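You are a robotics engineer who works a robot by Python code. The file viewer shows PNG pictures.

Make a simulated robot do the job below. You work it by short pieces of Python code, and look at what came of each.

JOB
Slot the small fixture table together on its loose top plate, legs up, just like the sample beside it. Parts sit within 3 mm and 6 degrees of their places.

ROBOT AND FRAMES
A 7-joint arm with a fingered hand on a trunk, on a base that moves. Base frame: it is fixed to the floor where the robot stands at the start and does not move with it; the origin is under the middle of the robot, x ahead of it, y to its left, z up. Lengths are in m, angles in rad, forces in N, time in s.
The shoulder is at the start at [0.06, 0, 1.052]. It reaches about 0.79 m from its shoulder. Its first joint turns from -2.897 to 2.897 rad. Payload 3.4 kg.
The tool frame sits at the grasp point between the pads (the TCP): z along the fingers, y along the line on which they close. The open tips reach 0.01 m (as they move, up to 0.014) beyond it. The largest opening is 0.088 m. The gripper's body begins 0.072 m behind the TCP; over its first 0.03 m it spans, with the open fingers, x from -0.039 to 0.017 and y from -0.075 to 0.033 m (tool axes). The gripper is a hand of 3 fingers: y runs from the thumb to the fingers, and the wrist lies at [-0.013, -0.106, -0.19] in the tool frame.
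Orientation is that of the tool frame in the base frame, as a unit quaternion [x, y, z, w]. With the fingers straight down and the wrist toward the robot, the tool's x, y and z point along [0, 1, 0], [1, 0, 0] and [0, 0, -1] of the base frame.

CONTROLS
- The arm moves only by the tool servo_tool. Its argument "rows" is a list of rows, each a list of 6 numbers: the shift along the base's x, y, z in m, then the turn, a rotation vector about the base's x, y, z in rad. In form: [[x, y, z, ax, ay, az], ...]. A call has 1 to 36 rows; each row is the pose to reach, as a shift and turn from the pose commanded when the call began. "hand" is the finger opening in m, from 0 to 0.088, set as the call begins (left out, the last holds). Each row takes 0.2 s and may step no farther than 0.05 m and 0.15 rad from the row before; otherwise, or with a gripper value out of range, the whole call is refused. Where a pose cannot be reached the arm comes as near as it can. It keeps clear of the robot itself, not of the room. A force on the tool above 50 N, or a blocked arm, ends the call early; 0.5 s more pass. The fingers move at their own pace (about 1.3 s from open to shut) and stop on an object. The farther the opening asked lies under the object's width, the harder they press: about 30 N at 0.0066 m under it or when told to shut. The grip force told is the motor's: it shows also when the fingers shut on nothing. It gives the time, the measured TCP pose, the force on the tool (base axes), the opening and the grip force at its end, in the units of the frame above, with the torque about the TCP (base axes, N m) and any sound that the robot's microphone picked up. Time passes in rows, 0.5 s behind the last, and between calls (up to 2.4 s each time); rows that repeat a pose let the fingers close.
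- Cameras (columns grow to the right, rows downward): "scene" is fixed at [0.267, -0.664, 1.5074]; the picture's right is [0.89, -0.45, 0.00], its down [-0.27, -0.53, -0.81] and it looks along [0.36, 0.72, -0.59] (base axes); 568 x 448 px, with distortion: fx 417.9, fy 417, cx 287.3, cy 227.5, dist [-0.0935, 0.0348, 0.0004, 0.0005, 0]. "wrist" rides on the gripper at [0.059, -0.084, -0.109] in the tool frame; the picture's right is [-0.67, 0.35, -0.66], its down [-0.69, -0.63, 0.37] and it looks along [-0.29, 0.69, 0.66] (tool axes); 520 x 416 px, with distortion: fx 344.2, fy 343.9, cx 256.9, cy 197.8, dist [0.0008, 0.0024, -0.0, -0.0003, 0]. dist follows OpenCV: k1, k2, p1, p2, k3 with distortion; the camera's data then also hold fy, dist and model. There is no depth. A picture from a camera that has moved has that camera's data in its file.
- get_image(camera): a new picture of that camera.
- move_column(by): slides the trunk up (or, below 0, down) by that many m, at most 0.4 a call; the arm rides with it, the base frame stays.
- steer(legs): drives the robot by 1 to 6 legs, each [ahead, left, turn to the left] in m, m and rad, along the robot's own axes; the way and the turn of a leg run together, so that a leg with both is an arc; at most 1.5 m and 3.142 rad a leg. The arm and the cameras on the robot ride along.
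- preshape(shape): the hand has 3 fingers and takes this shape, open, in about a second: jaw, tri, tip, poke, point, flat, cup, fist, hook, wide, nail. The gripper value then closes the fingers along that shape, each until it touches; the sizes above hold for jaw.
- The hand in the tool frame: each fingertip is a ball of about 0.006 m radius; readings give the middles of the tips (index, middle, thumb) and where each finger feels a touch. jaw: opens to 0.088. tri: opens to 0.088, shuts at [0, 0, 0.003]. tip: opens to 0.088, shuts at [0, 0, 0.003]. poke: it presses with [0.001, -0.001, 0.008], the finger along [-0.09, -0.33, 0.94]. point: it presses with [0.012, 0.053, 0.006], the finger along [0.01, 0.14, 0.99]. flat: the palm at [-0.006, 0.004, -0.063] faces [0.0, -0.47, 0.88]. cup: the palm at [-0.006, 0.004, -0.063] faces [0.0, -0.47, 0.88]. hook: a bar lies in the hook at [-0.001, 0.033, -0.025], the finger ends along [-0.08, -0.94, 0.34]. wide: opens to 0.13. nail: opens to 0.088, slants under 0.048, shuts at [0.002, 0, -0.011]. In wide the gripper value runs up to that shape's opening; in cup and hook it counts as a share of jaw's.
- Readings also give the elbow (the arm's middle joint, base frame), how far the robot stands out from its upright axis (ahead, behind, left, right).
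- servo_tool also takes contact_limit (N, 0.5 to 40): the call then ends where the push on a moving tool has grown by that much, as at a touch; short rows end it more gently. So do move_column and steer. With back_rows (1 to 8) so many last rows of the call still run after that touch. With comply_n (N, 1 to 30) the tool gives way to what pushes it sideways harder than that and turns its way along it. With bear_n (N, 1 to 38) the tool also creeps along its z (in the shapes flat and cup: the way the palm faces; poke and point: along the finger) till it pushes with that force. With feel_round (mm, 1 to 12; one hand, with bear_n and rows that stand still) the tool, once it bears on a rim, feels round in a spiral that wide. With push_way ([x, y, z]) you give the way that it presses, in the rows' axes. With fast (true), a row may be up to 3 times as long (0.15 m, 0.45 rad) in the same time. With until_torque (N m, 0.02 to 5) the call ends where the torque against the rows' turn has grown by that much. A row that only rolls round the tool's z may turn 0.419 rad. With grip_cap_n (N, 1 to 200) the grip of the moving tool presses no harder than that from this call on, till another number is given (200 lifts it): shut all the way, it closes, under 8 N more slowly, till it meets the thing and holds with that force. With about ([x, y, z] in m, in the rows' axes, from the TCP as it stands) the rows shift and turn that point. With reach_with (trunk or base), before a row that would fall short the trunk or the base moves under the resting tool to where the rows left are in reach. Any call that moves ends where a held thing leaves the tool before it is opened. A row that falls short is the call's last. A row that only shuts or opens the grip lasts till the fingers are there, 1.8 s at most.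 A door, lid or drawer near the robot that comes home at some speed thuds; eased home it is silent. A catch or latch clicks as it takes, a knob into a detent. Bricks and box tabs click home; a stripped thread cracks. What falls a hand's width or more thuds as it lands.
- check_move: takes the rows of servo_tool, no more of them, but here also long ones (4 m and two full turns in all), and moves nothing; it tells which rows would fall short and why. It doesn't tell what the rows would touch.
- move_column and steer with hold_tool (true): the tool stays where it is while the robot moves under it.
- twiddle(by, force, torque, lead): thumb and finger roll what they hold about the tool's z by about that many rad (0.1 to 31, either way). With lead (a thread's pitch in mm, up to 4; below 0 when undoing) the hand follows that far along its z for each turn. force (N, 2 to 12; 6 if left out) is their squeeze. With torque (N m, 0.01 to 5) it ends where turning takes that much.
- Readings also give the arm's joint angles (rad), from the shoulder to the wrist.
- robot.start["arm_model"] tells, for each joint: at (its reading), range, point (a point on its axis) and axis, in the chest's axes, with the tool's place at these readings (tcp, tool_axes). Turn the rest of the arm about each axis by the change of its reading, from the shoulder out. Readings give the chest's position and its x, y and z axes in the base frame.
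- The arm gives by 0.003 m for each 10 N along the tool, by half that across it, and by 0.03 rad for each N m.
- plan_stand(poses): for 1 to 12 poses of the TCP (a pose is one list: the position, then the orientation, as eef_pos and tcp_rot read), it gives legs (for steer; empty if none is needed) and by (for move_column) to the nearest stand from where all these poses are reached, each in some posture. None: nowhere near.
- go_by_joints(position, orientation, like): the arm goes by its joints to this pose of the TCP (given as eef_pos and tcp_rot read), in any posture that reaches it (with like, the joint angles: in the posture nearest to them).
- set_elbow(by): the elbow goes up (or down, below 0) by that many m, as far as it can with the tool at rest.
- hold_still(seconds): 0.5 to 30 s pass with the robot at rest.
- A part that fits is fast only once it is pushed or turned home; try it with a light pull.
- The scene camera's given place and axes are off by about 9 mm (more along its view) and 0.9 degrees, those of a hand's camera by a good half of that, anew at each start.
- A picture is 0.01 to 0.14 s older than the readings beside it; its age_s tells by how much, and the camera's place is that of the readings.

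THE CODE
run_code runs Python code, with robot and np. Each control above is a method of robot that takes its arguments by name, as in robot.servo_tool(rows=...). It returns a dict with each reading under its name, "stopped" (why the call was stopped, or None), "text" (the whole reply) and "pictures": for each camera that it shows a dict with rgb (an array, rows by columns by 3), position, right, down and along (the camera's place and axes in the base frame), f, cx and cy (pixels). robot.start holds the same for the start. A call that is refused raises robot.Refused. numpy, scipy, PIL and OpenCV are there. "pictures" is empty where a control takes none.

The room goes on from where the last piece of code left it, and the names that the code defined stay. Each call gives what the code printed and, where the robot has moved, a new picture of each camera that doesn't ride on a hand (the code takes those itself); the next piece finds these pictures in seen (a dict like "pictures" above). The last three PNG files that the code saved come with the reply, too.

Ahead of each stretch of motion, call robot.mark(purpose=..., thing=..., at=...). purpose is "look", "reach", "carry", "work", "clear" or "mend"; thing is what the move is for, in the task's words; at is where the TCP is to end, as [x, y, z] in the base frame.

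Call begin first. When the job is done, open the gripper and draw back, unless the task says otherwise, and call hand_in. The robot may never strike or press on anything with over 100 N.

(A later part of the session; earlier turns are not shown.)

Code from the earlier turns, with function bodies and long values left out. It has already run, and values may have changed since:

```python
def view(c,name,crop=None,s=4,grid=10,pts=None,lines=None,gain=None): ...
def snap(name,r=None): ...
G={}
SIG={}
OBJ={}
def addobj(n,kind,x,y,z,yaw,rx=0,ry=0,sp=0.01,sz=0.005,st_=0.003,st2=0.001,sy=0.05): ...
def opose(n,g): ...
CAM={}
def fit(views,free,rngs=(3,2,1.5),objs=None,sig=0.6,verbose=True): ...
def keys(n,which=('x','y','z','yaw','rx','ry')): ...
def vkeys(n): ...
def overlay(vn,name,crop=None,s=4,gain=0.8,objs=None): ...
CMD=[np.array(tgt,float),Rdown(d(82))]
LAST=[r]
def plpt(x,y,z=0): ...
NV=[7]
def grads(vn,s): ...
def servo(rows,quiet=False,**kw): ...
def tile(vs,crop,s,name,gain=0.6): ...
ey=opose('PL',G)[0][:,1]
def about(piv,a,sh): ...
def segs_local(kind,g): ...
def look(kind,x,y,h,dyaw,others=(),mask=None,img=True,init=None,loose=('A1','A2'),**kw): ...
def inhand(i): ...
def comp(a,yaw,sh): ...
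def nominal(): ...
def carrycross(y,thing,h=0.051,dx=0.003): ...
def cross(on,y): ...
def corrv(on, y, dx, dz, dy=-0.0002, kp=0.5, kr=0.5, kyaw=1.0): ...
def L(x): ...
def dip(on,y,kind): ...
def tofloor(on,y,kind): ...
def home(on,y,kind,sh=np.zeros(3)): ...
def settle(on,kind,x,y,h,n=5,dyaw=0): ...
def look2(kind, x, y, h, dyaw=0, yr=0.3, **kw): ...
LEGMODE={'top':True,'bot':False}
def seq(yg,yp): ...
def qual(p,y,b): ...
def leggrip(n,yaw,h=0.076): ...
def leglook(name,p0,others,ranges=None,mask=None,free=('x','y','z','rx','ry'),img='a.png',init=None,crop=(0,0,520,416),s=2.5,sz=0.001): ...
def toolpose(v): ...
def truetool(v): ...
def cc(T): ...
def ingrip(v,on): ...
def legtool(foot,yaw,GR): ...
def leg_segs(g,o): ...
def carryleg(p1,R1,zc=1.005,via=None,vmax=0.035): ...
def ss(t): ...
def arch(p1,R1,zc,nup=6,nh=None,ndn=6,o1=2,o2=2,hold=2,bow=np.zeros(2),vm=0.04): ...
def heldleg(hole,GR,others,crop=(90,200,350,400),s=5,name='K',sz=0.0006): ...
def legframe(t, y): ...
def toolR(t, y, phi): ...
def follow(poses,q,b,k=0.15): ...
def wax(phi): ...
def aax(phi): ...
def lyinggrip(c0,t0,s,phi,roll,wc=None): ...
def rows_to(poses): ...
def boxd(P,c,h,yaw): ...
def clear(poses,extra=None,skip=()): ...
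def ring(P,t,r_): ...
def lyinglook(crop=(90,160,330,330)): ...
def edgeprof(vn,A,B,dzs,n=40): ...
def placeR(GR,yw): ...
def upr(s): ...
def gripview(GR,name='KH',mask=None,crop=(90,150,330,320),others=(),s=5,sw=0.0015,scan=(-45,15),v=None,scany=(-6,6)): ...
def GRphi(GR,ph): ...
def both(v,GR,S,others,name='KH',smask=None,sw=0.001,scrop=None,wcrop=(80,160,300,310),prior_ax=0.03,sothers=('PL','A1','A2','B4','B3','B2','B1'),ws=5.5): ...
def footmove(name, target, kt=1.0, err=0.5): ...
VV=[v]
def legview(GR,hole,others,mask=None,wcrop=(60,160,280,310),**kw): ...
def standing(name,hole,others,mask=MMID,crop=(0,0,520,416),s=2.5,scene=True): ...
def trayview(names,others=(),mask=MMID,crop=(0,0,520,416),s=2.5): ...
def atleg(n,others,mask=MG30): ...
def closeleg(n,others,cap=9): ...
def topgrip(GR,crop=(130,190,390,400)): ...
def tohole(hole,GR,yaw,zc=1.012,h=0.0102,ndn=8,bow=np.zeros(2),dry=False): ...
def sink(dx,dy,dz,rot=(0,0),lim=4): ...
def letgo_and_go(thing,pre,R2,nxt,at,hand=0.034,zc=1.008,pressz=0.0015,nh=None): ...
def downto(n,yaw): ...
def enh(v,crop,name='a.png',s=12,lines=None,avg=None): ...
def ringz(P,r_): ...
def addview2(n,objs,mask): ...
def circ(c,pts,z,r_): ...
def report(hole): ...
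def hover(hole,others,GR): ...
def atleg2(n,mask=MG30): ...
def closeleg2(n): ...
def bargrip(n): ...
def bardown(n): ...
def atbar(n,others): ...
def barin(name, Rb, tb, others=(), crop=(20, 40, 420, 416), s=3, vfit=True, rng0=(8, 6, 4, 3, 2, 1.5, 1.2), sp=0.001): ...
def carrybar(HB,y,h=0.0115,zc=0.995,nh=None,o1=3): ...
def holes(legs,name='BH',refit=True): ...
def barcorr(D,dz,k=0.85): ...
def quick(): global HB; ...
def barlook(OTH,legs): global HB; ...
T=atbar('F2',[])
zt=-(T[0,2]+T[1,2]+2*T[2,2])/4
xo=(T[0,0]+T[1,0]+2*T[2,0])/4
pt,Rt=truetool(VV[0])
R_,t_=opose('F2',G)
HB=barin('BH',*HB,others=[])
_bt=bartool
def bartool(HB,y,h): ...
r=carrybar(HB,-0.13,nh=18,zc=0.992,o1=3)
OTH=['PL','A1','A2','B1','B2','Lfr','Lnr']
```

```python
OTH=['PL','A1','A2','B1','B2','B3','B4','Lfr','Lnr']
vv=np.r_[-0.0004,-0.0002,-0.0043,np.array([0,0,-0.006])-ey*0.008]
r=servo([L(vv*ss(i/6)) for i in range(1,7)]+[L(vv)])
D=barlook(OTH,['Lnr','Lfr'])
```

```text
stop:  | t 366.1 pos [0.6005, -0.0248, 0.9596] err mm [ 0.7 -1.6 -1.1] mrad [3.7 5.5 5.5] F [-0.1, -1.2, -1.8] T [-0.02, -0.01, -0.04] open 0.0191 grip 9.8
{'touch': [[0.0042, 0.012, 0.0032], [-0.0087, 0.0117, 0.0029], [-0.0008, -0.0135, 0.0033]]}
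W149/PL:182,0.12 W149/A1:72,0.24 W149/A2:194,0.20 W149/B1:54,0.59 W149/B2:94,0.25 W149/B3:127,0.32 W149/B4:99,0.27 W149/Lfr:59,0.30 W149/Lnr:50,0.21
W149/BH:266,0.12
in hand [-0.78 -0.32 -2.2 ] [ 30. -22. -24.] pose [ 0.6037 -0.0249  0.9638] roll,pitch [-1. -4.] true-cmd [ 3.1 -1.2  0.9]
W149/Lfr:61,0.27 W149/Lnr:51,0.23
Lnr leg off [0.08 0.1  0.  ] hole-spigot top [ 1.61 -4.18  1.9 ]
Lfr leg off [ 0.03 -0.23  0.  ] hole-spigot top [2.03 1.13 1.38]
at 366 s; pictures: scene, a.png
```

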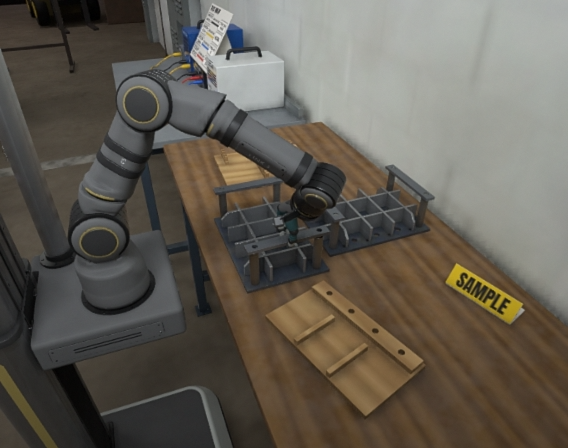

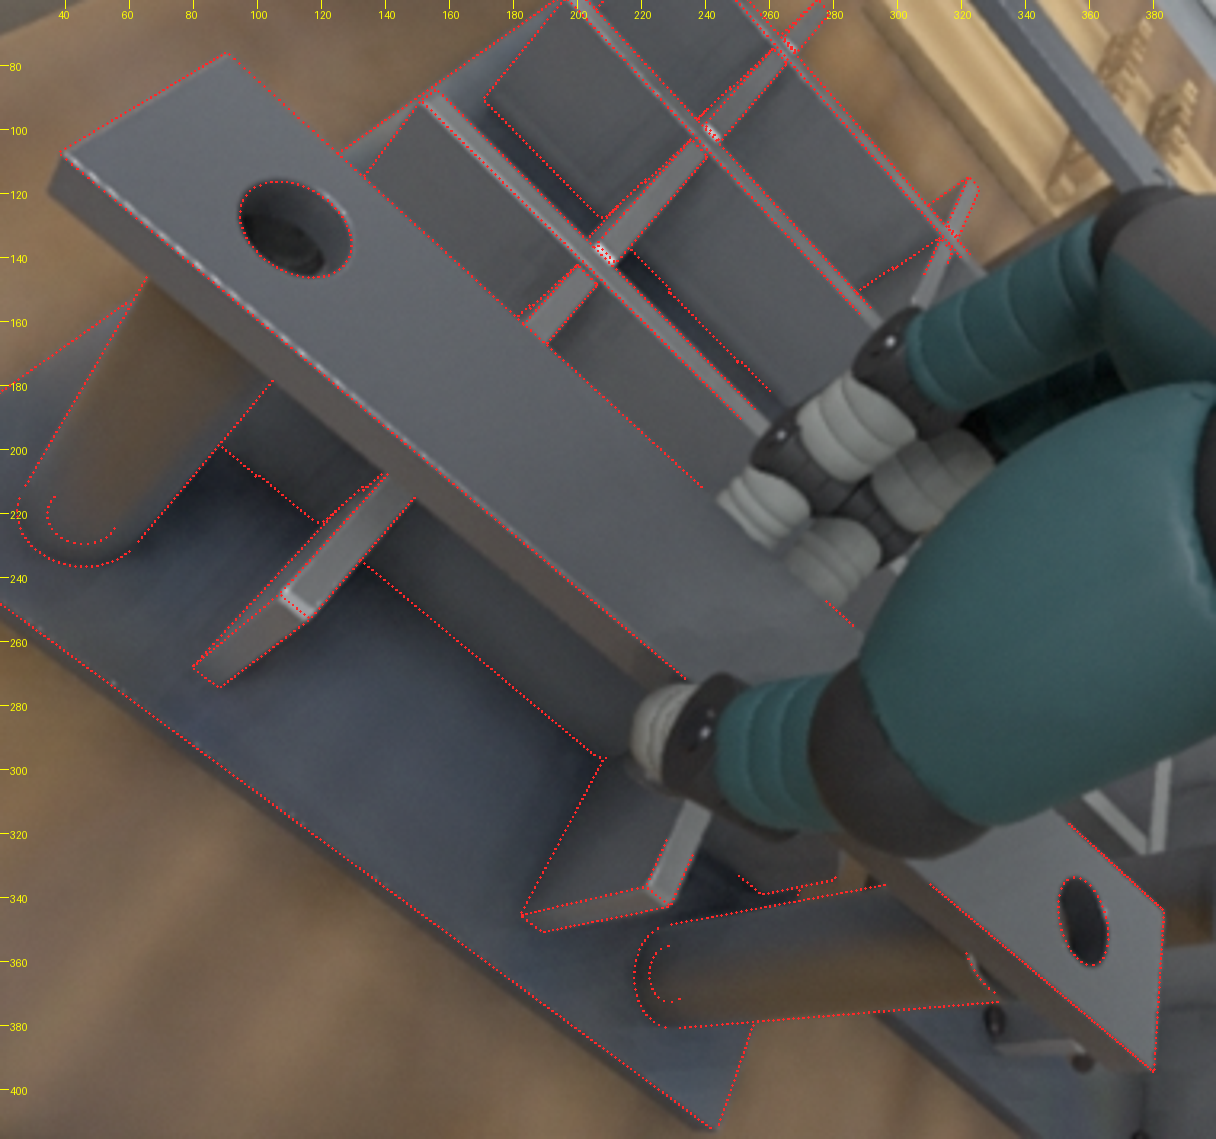

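```python
vv=np.r_[-0.0013,0.0009,0.0002,0,0,-0.019]
r=servo([L(vv*ss(i/7)) for i in range(1,8)]+[L(vv)])
D=barlook(OTH,['Lnr','Lfr'])
```

```text
stop:  | t 368.0 pos [0.5996, -0.0233, 0.9613] err mm [ 1.1 -1.   0.4] mrad [1.5 3.8 6.5] F [0.8, -0.6, -3.3] T [-0.01, -0.02, -0.01] open 0.0191 grip 9.5
{'touch': [[0.0053, 0.0119, 0.0033], [-0.0092, 0.0116, 0.0029], [-0.0008, -0.014, 0.0033]]}
W150/PL:181,0.13 W150/A1:81,0.20 W150/A2:191,0.19 W150/B1:56,0.57 W150/B2:93,0.27 W150/B3:128,0.30 W150/B4:97,0.17 W150/Lfr:60,0.27 W150/Lnr:55,0.12
W150/BH:267,0.10
in hand [-0.72 -0.38 -2.08] [ 29. -19. -16.] pose [ 0.6016 -0.0228  0.9638] roll,pitch [-3. -5.] true-cmd [2.4 0.1 0.8]
W150/Lfr:63,0.30 W150/Lnr:63,0.12
Lnr leg off [0.07 0.17 0.  ] hole-spigot top [-0.35 -0.14  2.05]
Lfr leg off [ 0.05 -0.21  0.  ] hole-spigot top [-0.25  1.21  1.27]
at 368 s; pictures: scene, a.png
```

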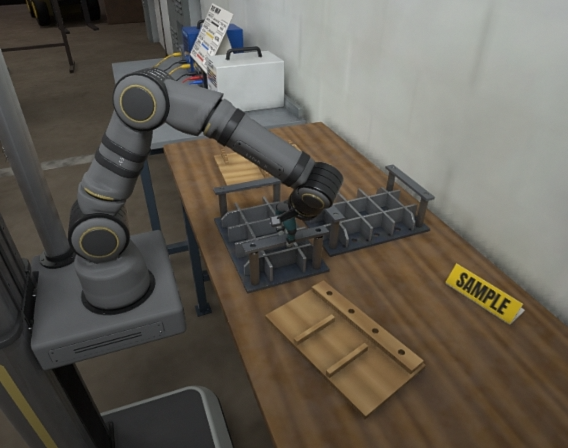

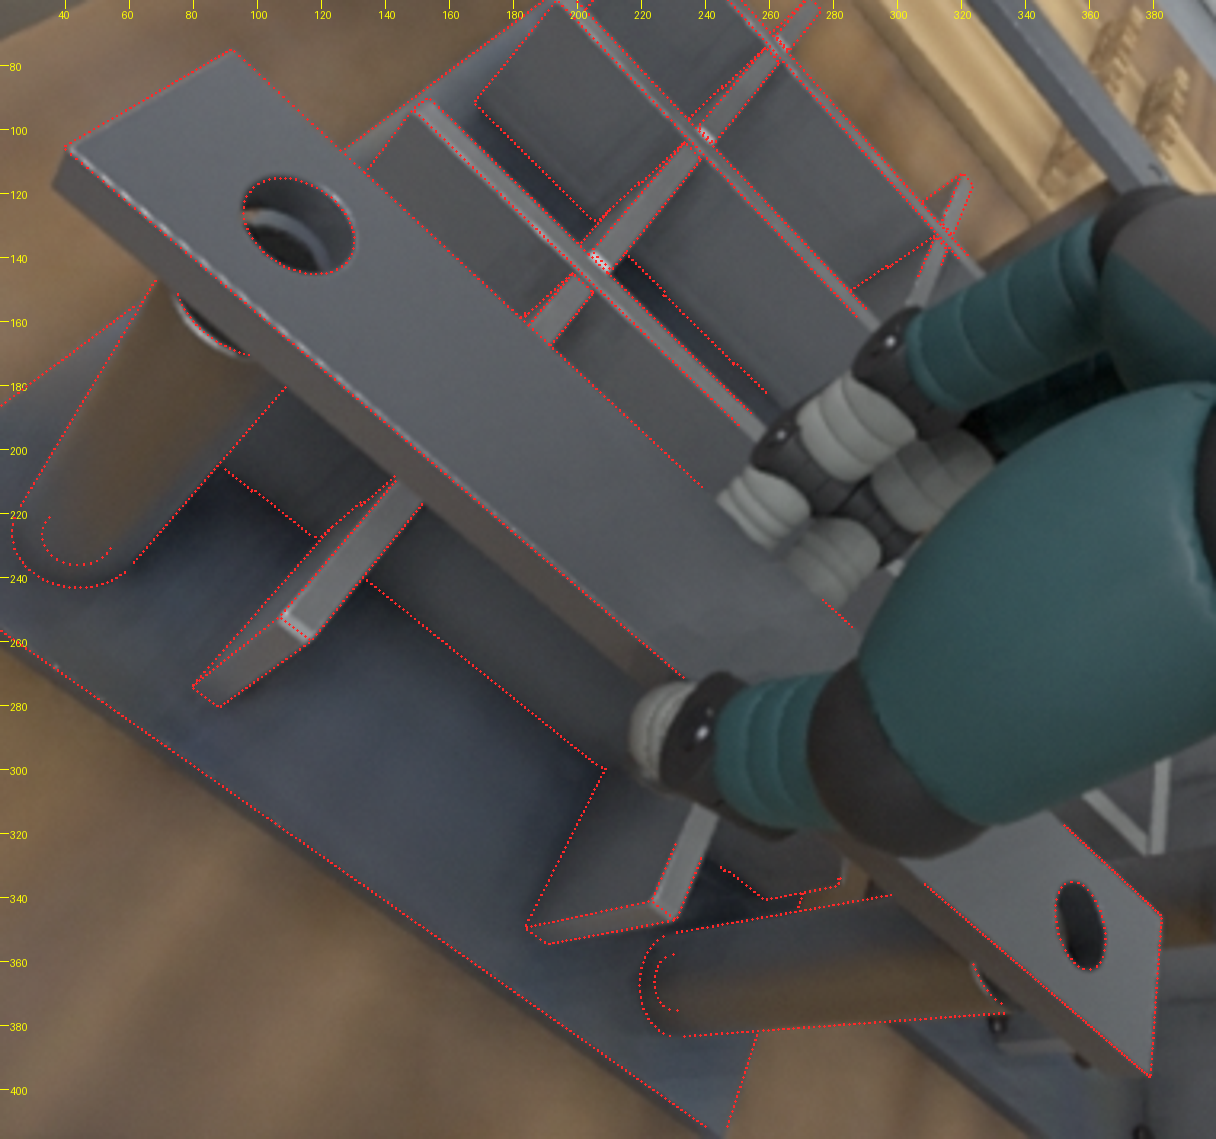

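```python
robot.mark(purpose='carry',thing='right flat bar',at=[0.5996,-0.0235,0.952])
zs=(0.4,1.0,1.7,2.5,3.4,4.4,5.6,6.9,8.2,9.3,9.3)
r=servo([[0,-0.0002*min(1,i/3),-z*1e-3,0,0,0] for i,z in enumerate(zs)],contact_limit=5)
print(r['text'] if isinstance(r,dict) else r)
D=barlook(OTH,['Lnr','Lfr'])
```

```text
stop: stopped in row 11: the force on the tool changed by as much as was asked; the commanded pose now lies on the row's line, as far along as the tool got | t 370.9 pos [0.5992, -0.0236, 0.955] err mm [ 0.7 -1.1 -0. ] mrad [1.5 3.9 2.4] F [0.3, 0.0, -0.6] T [-0.01, -0.02, 0.01] open 0.0191 grip 9.7
{'touch': [[0.005, 0.0113, 0.003], [-0.0104, 0.0118, 0.0036], [-0.0001, -0.0139, 0.0029]]}
time: 370.9
eef_pos: [0.5992, -0.0236, 0.955]
tcp_rot: [0.053, 0.998, 0.015, -0.01]
force: [0.3, 0.0, -0.6]
wrist_torque: [-0.01, -0.02, 0.01]
opening: 0.0191
grasp_force: 9.7
shape: jaw
fingertips: [[0.0045, 0.0164, 0.0034], [-0.0104, 0.0161, 0.0036], [0.0005, -0.0182, 0.0034]]
touch: [[0.005, 0.0113, 0.003], [-0.0104, 0.0118, 0.0036], [-0.0001, -0.0139, 0.0029]]
joint angles: [0.038, 0.396, -0.429, 1.794, 0.761, 1.421, -2.302]
elbow: [0.3757, 0.0249, 1.2829]
joints allow a turn about the tool's z of: [1.396, -1.92]
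trunk travel left (down, up): [-0.527, 0.063]
robot x, y, heading: [0.1911, 0.0562, -0.09]
stands out: [0.48, 0.255, 0.273, 0.27]
chest position: [0.19, 0.0601, 1.0552]
chest axes: [[0.9958, -0.0915, 0.0001], [0.0915, 0.9958, -0.0003], [0.0, 0.0003, 1.0]]
stopped in row 11: the force on the tool changed by as much as was asked; the commanded pose now lies on the row's line, as far along as the tool got
W151/PL:190,0.13 W151/A1:79,0.25 W151/A2:193,0.15 W151/B1:50,0.55 W151/B2:95,0.30 W151/B3:130,0.31 W151/B4:104,0.20 W151/Lfr:56,0.30 W151/Lnr:56,0.46
W151/BH:268,0.11
in hand [-0.61 -0.51 -2.37] [ 33. -22.  -7.] pose [ 0.6009 -0.0234  0.9569] roll,pitch [ 1. -3.] true-cmd [ 1.8 -0.2 -0.5]
W151/Lfr:56,0.26 W151/Lnr:53,0.16
Lnr leg off [-0.13  0.25  0.  ] hole-spigot top [-0.71  0.33 -5.07]
Lfr leg off [-0.07 -0.13  0.  ] hole-spigot top [-0.91 -0.64 -5.47]
at 371 s; pictures: scene, a.png
```

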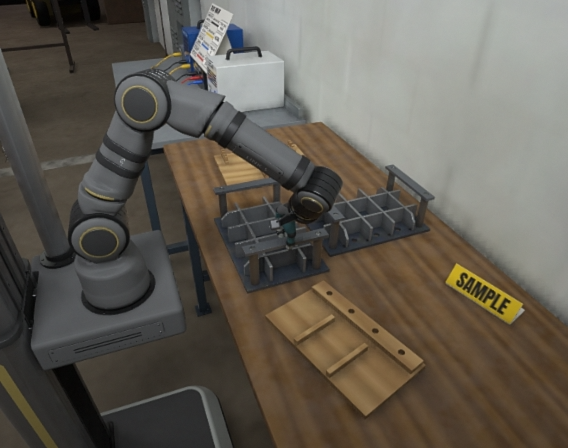

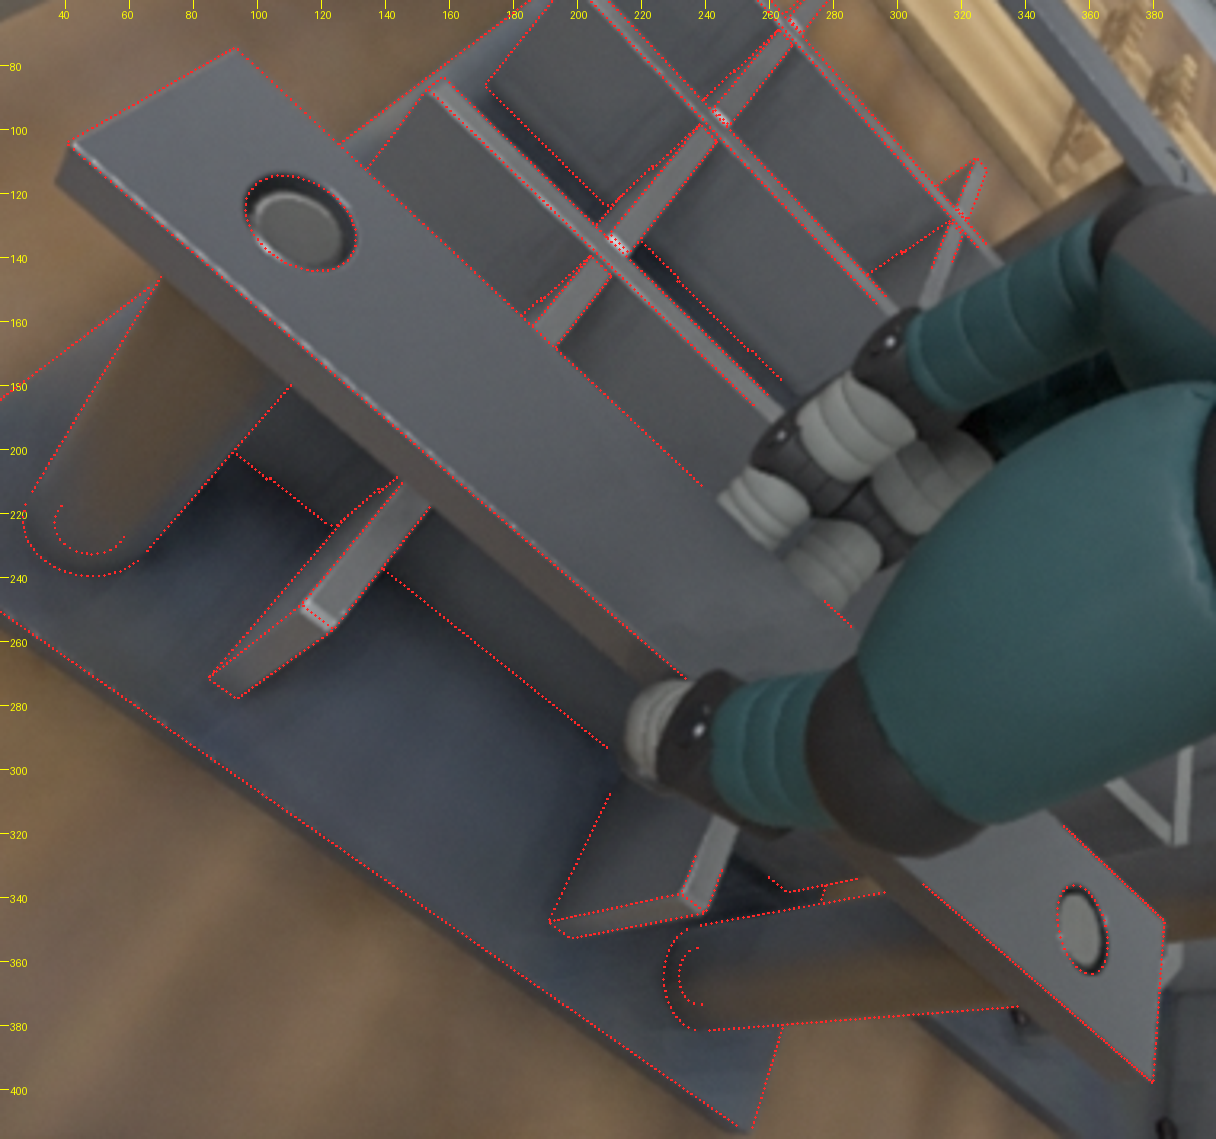

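```python
robot.mark(purpose='work',thing='right flat bar',at=[0.5995,-0.0240,0.9535])
r=servo([[0,0,-z*1e-3,0,0,0] for z in (0.5,1.0,1.4,1.4,1.4)],contact_limit=7)
D=barlook(OTH,['Lnr','Lfr'])
```

```text
stop:  | t 372.1 pos [0.5992, -0.0234, 0.9548] err mm [ 0.7 -0.9  1.2] mrad [1.4 3.9 0.4] F [0.89, -0.04, 0.47] T [-0.02, -0.01, 0.02] open 0.0194 grip 10.0
{'touch': [[0.0055, 0.0112, 0.0035], [-0.0106, 0.0118, 0.0035], [-0.0005, -0.0143, 0.0036]]}
W152/PL:187,0.13 W152/A1:78,0.23 W152/A2:190,0.16 W152/B1:51,0.51 W152/B2:95,0.29 W152/B3:129,0.30 W152/B4:102,0.19 W152/Lfr:56,0.31 W152/Lnr:55,0.16
W152/BH:267,0.11
in hand [-0.69 -0.51 -2.54] [ 35. -22.  -8.] pose [ 0.601  -0.0232  0.9569] roll,pitch [ 3. -3.] true-cmd [1.8 0.  0.8]
W152/Lfr:56,0.28 W152/Lnr:55,0.17
Lnr leg off [-0.13  0.27  0.  ] hole-spigot top [-0.62  0.48 -5.02]
Lfr leg off [-0.1  -0.07  0.  ] hole-spigot top [-0.78 -0.48 -5.42]
at 372 s; pictures: scene, a.png
```

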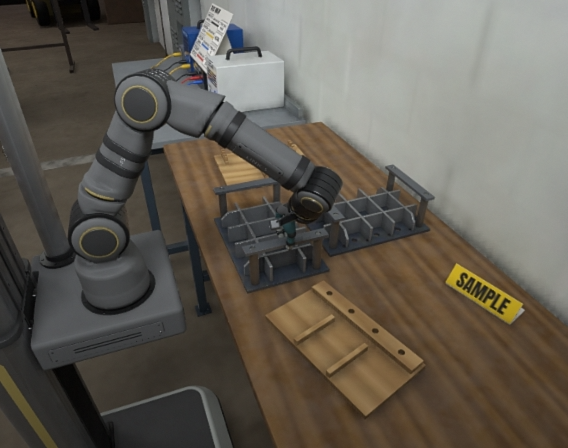

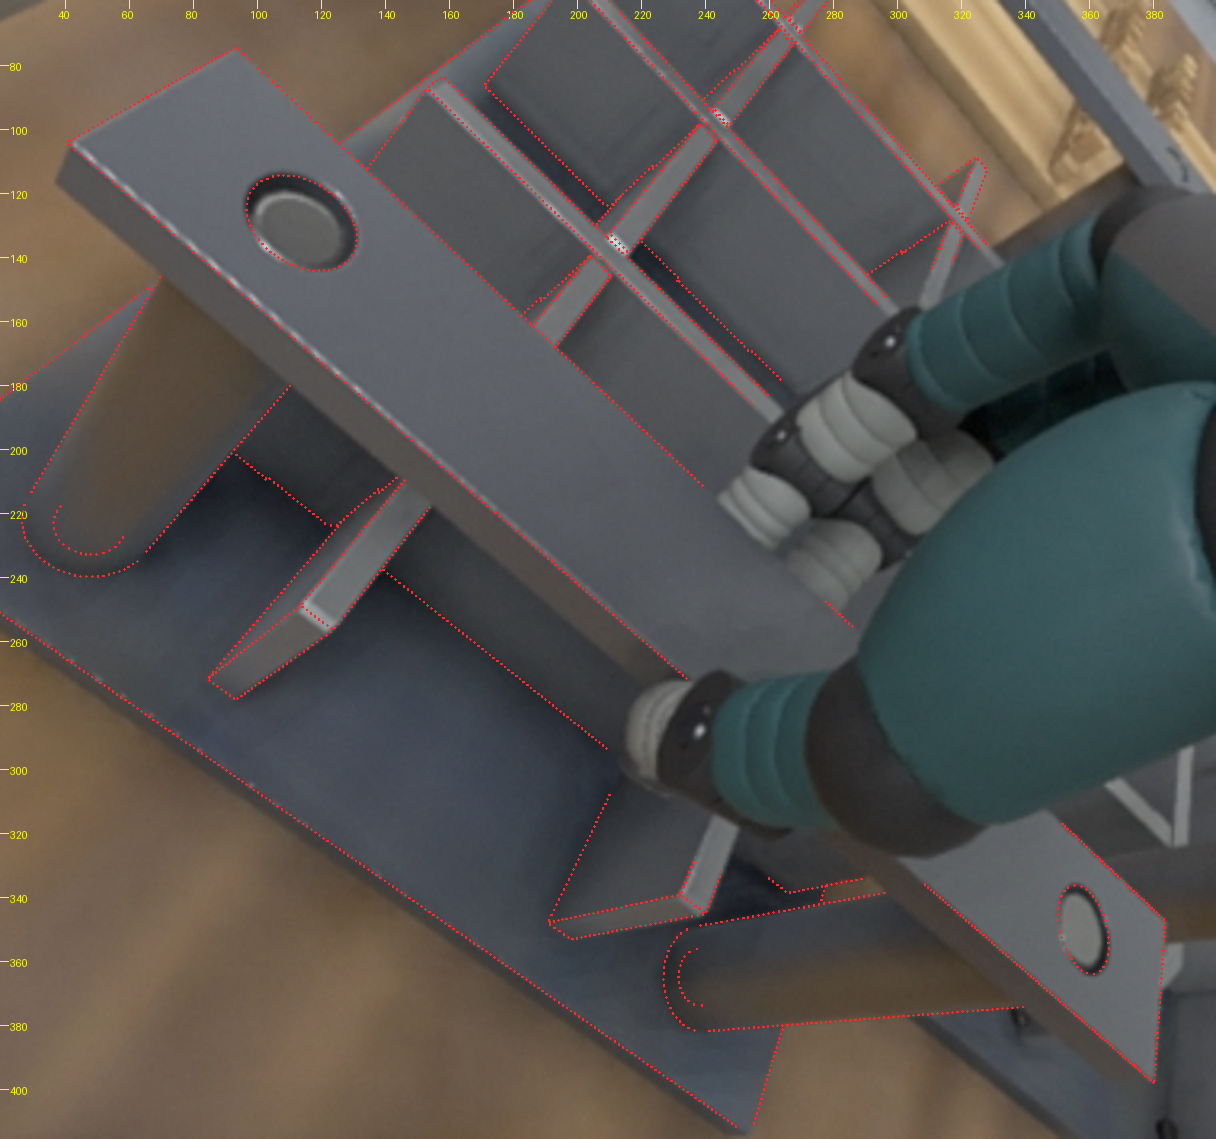

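```python
p0=CMD[0].copy()
rows=[[0,0,0.001,0,0,0],[0,0,0.0014,0,0,0],[0,0,0.002,0,0,0],[0,0,0.004,0,0,0],[0,0,0.009,0,0,0],[0,0,0.020,0,0,0],
      [0,-0.002,0.036,0,0,0],[-0.002,-0.009,0.056,0,0,0],[-0.005,-0.022,0.076,0,0,0],[-0.009,-0.040,0.094,0,0,0],[-0.013,-0.058,0.107,0,0,0],[-0.017,-0.072,0.115,0,0,0],[-0.019,-0.079,0.119,0,0,0],[-0.02,-0.08,0.12,0,0,0]]
print(robot.check_move(rows=rows)['text'])
```

```text
every row is in reach
fingertips at the last pose, as now bent (base frame): [[0.576, -0.088, 1.07], [0.591, -0.089, 1.07], [0.578, -0.122, 1.069]]
at 372 s; pictures: scene
```

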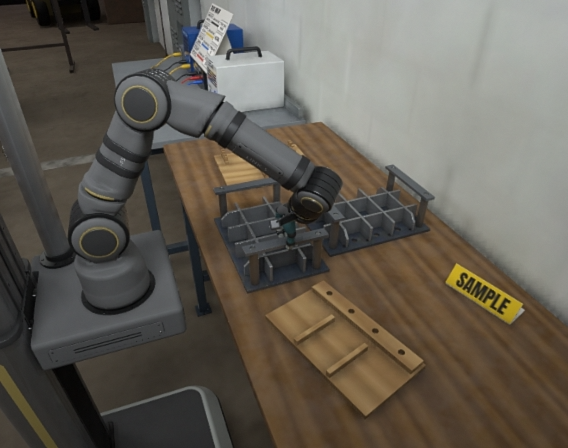

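```python
robot.mark(purpose='clear',thing='right flat bar',at=[float(v) for v in (p0+np.array(rows[-1][:3]))])
r=servo(rows,hand=0.040)
from PIL import Image
w=robot.get_image(camera='wrist')['pictures']['wrist']
s=robot.get_image(camera='scene')['pictures']['scene']
Image.fromarray(w['rgb']).resize((1300,1040),Image.LANCZOS).save('fw.png')
Image.fromarray(s['rgb'][130:330,190:460]).resize((1350,1000),Image.LANCZOS).save('fs.png')
import inspect
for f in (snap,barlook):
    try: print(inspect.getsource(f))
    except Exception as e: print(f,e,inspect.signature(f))
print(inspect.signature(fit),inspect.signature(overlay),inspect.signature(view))
print(type(OTH),OTH if not isinstance(OTH,dict) else list(OTH))
```

```text
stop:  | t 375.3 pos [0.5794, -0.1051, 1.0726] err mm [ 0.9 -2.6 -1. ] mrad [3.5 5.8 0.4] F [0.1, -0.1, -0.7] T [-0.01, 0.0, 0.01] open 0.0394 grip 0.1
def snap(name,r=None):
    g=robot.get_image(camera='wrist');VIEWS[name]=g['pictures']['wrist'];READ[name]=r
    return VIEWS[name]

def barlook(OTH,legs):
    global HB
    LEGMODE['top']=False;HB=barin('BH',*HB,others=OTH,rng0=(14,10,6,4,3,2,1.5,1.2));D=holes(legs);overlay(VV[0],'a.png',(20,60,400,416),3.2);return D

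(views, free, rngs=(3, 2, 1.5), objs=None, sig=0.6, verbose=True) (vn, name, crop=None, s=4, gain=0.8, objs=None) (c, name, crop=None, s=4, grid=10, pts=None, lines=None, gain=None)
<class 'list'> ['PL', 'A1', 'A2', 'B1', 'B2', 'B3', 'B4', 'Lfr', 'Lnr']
at 375 s; pictures: scene, fw.png, fs.png
```

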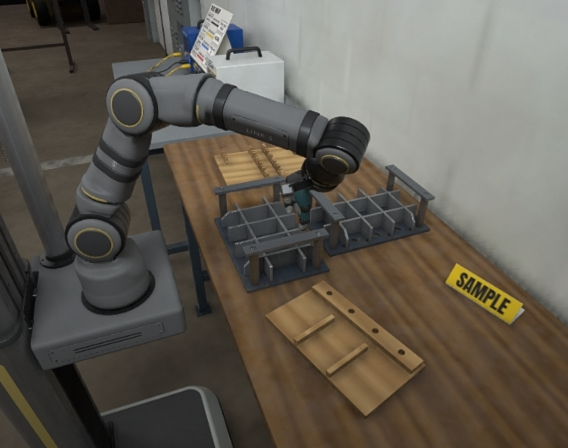

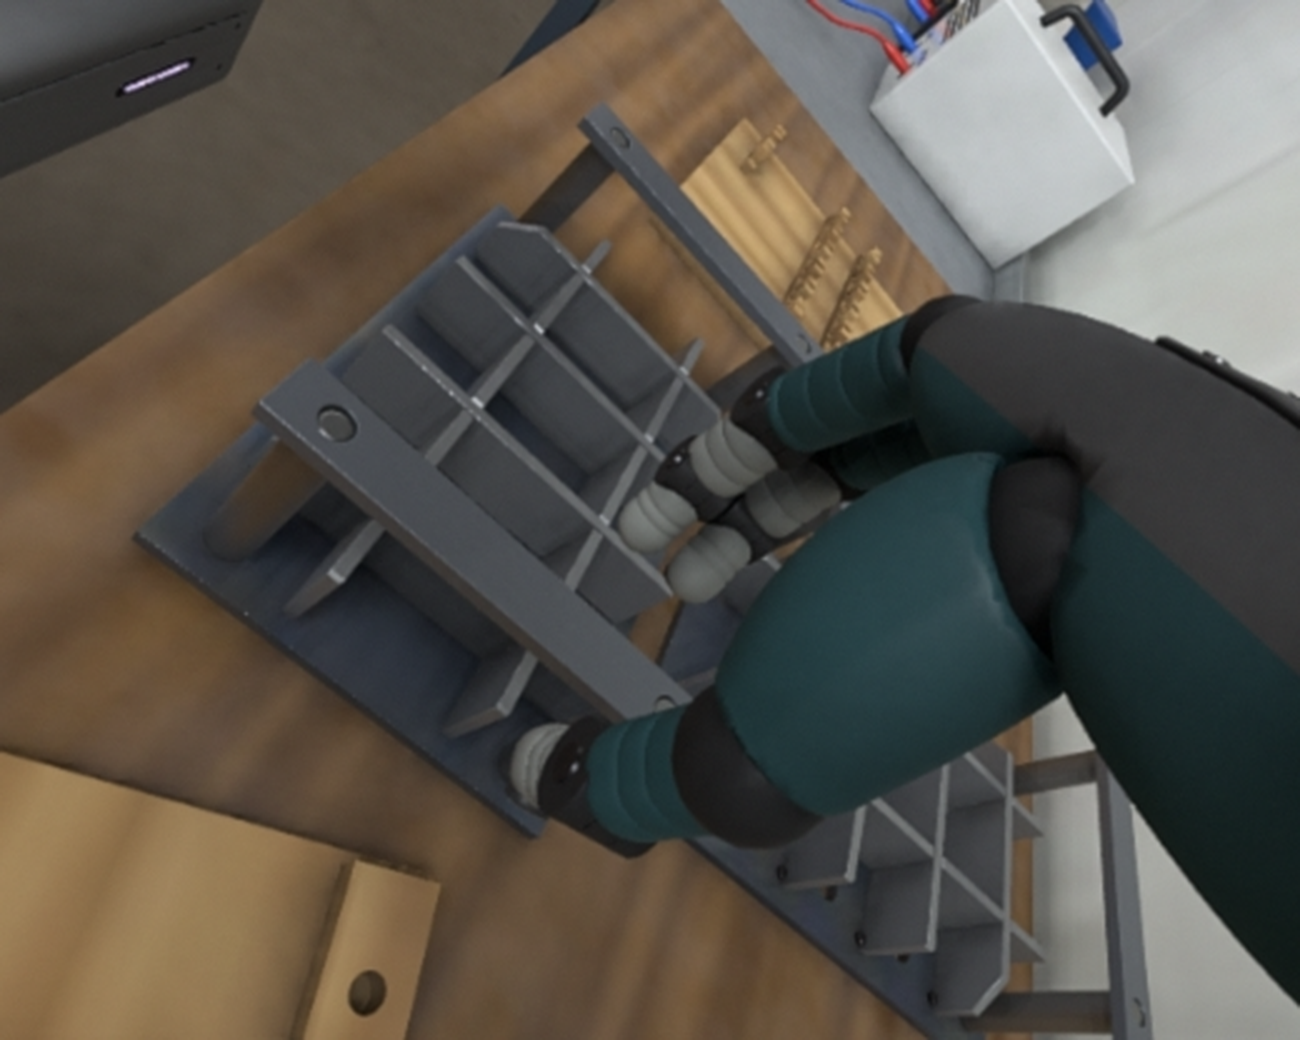

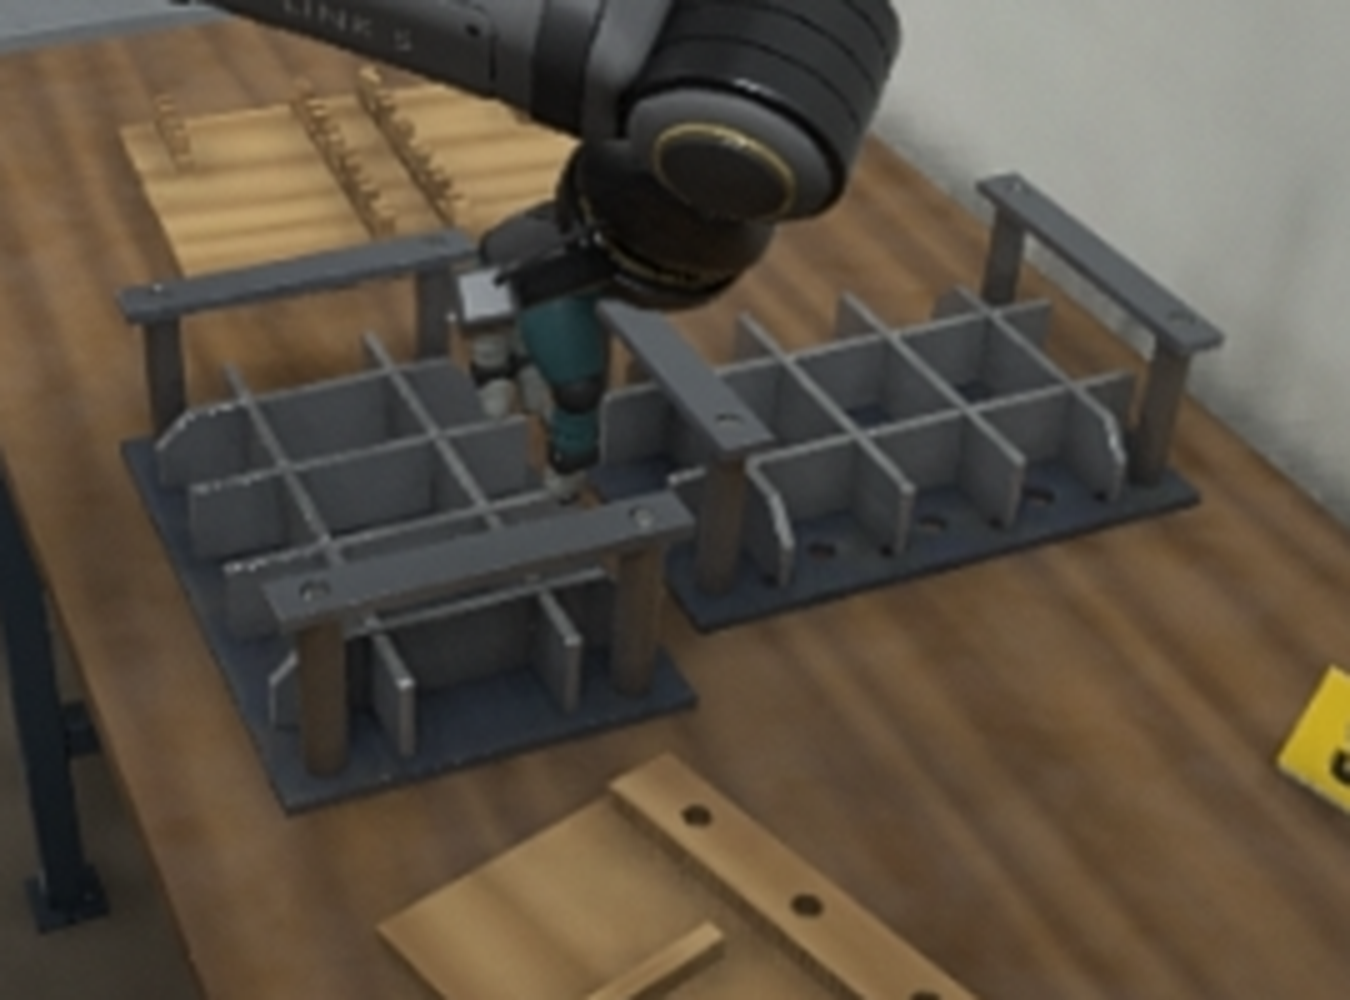

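```python
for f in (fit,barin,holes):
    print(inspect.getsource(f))
print(list(OBJ))
print({k:(v if not isinstance(v,np.ndarray) else v.shape) for k,v in list(CAM.items())[-3:]})
for o in OBJ:
    try: print(o,[round(float(G[f'{o}.{a}']),4) for a in ('x','y','z','yaw','rx','ry')])
    except Exception as e: print(o,'-',e)
```

```text
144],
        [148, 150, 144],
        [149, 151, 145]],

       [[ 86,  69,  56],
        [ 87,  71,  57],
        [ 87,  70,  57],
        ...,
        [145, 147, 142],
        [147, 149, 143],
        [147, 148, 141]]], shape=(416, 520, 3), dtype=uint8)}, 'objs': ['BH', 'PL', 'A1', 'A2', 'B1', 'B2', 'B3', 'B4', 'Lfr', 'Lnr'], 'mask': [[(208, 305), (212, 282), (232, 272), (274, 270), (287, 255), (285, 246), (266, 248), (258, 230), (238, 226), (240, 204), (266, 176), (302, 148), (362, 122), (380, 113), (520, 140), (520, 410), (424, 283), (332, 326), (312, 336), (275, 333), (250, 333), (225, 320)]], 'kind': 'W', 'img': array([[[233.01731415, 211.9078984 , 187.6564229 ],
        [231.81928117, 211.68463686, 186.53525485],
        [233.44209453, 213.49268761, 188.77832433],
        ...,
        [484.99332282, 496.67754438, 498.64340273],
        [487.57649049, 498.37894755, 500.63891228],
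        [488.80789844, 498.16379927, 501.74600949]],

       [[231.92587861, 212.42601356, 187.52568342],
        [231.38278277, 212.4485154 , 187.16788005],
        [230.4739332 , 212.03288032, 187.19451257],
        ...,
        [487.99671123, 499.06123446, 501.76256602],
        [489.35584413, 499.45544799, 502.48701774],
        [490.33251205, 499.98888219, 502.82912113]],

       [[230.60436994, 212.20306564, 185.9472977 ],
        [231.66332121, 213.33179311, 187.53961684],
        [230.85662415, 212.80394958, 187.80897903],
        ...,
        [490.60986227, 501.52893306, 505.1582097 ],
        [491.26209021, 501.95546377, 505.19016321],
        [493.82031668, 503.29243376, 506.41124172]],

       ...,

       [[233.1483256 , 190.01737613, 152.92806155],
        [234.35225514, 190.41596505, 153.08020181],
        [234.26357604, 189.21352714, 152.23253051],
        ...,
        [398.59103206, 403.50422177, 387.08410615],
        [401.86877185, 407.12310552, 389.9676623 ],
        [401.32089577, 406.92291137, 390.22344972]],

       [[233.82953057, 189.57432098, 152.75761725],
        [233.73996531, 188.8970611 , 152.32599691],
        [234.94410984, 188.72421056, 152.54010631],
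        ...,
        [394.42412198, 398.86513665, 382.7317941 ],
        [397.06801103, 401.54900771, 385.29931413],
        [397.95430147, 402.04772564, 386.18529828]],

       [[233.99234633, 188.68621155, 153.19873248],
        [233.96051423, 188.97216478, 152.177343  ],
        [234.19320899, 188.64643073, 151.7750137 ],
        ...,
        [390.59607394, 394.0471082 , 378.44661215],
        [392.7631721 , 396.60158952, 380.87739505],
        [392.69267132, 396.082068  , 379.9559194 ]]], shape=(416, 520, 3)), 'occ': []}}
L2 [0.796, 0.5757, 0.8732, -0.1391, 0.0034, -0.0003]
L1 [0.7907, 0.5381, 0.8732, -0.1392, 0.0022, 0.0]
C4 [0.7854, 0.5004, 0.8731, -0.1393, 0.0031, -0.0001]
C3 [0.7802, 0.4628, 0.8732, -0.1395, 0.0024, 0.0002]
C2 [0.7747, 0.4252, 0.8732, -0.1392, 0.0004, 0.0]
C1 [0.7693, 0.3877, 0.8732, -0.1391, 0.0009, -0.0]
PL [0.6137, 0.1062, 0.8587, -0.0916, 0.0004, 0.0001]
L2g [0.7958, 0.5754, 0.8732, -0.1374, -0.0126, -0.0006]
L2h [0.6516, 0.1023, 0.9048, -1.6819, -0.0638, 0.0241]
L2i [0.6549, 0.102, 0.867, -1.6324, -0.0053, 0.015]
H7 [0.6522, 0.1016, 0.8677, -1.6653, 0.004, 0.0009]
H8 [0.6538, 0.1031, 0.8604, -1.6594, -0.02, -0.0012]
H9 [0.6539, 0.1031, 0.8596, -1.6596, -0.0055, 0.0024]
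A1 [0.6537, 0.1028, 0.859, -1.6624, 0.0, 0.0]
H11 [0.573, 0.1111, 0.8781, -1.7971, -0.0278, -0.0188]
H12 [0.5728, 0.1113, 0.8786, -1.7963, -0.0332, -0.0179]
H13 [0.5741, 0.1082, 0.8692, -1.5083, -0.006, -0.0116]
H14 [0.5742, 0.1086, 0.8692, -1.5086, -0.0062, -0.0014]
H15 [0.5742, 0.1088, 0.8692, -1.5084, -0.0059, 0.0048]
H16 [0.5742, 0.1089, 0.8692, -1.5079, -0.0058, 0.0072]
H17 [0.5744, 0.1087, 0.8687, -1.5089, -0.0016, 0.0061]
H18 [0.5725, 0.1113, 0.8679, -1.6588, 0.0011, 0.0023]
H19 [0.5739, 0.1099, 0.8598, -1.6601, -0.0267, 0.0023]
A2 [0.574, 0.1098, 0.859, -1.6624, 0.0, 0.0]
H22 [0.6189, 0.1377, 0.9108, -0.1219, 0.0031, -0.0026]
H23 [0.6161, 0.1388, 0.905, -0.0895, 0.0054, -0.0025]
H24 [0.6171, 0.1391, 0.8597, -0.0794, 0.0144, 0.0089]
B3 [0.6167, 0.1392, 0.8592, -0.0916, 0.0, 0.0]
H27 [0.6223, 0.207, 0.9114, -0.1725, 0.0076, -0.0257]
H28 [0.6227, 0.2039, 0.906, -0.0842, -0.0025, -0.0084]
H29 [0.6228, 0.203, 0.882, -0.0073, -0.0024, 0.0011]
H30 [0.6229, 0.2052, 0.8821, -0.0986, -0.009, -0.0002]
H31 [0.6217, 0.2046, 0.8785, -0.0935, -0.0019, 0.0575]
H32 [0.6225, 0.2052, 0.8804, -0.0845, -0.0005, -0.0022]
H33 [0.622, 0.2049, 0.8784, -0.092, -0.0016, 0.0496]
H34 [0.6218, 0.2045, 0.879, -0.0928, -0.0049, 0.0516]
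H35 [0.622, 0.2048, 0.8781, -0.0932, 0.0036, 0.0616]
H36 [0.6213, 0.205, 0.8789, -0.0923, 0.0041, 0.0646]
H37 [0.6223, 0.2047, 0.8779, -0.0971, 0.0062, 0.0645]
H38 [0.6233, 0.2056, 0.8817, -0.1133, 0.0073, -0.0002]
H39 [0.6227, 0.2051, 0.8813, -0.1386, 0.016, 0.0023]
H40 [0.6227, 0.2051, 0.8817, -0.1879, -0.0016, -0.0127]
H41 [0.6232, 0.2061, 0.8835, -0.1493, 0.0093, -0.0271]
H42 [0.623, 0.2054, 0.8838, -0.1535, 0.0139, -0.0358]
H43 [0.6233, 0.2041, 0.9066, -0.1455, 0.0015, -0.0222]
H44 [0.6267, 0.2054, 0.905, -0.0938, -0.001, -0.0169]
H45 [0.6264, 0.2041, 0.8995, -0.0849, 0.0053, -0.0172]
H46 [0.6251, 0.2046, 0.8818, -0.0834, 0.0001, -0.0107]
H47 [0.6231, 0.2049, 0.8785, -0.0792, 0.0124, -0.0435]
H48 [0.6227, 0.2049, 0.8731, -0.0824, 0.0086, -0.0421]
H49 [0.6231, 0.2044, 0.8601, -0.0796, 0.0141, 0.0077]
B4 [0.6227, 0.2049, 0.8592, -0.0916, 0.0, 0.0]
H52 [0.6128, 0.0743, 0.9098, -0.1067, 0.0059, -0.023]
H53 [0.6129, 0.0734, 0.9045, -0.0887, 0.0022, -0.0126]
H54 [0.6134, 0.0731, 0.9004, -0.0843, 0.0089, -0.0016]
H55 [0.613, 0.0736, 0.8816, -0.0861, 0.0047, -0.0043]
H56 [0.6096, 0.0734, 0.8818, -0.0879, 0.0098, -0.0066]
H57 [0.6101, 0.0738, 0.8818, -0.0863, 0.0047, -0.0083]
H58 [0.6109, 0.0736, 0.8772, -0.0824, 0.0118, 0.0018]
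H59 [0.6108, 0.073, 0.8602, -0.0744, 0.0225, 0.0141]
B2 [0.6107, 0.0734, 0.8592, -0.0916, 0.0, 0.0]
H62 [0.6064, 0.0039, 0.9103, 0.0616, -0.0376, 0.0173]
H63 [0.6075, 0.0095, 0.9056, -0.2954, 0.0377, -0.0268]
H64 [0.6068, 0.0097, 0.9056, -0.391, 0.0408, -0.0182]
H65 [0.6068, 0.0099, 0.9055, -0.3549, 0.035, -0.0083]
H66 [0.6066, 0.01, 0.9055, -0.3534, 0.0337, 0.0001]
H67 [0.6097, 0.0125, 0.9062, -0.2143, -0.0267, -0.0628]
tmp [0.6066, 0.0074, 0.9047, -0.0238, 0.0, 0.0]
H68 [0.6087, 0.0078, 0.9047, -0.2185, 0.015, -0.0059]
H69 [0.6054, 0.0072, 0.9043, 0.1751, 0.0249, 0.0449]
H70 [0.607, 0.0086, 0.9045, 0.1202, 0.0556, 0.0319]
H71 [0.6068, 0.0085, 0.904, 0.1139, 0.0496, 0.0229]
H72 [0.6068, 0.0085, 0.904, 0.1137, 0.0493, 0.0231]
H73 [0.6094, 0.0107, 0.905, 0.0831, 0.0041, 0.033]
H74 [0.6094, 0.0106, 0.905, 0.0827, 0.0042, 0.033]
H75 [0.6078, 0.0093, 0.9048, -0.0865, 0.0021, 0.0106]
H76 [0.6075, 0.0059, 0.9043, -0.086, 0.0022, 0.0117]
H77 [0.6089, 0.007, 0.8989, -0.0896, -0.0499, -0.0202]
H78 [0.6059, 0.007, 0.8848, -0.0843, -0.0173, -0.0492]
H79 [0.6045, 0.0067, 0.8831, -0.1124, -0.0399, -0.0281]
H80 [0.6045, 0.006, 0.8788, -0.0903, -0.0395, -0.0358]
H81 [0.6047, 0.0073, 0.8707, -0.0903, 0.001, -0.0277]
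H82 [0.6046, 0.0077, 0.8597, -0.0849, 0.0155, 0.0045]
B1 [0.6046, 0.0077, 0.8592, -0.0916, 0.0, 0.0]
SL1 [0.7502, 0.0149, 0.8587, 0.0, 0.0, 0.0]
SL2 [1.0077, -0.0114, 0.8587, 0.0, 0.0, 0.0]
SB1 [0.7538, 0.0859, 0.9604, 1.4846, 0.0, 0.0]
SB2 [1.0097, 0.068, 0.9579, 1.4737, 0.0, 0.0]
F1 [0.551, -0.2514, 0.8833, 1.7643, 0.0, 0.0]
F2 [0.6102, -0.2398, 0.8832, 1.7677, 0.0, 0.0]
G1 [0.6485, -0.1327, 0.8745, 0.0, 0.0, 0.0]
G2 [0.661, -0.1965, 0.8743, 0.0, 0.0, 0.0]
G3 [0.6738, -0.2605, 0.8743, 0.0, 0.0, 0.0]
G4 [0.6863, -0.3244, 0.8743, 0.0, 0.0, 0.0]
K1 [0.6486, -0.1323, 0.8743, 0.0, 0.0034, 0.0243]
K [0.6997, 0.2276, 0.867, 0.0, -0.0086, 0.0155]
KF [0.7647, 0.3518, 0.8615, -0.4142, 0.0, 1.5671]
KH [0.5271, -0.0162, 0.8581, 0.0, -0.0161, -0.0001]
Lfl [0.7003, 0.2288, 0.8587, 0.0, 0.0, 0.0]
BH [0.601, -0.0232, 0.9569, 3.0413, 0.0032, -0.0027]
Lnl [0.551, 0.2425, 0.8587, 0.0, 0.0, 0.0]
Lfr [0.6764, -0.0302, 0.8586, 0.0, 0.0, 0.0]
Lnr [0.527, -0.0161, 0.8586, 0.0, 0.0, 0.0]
at 375 s; pictures: none, as the robot has not moved
```

```python
import copy
Gsave=dict(G)
v='W%d'%NV[0];NV[0]+=1;snap(v,LAST[0])
MF=[[(203,305),(208,288),(236,282),(284,274),(290,248),(266,244),(262,224),(244,216),(246,196),(272,172),(300,145),(362,120),(384,114),(520,138),(520,410),(424,283),(335,330),(310,342),(275,338),(250,346),(220,330)]]
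pl=plpt(0,0.13,0)
addobj('BL','bar',float(pl[0]),float(pl[1]),0.9566,G['PL.yaw'])
for a,b in zip(('x','y','z','yaw','rx','ry'),(pl[0],pl[1],0.9566,G['PL.yaw'],0,0)): G['BL.'+a]=float(b)
names=['PL','A1','A2','B1','B2','B3','B4','Lfr','Lnr','Lnl','Lfl','BH','BL']
LEGMODE['top']=False
addview2(v,names,MF)
for rg in((6,4),(3,2),(1.5,1.2)): fit([v],vkeys(v),rngs=rg,verbose=rg[0]<2)
overlay(v,'a.png',(40,20,380,350),3.6)
for n in ['A1','A2','B1','B2','B3','B4','BH','BL']:
    b={k:G[k] for k in keys(n)}
    for k,s_ in zip(('x','y','z','yaw','rx','ry'),(0.003,0.003,0.003,0.05,0.02,0.02)):SIG[n+'.'+k]=(G[n+'.'+k],s_)
    fit([v],keys(n),rngs=(2,1.5,1.2),objs=[n],verbose=False)
    print(n,np.round([(G[k]-b[k])*1e3 for k in keys(n)],1),'z',round(G[n+'.z'],4))
    G.update(b)
```

```text
W153/PL:147,0.17 W153/A1:128,0.12 W153/A2:143,0.20 W153/B1:33,0.71 W153/B2:142,0.33 W153/B3:99,0.40 W153/B4:97,0.30 W153/Lfr:8,0.23 W153/Lnr:29,0.22 W153/Lnl:21,0.23 W153/Lfl:8,0.30 W153/BH:146,0.30 W153/BL:100,0.25
A1 [ 0.7  0.7 -0.1  0.1 10.9  0.2] z 0.8589
A2 [  0.1  -0.1  -0.2  -3.    4.2 -15.4] z 0.8588
B1 [-0.3  0.4  0.8  0.7  1.  -0.1] z 0.8599
B2 [ -0.5  -1.4   0.7   4.7 -17.4  -1.5] z 0.8599
B3 [-0.4  1.3 -0.1  7.5 17.   2.7] z 0.8591
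B4 [-0.2  1.9 -0.4 10.8 24.2  1.5] z 0.8588
BH [ 0.5 -0.1 -0.1  6.9 -0.9 -1.3] z 0.9568
BL [ 0.  -0.2 -0.2 -0.9 12.2  0.8] z 0.9564
at 375 s; pictures: a.png
```

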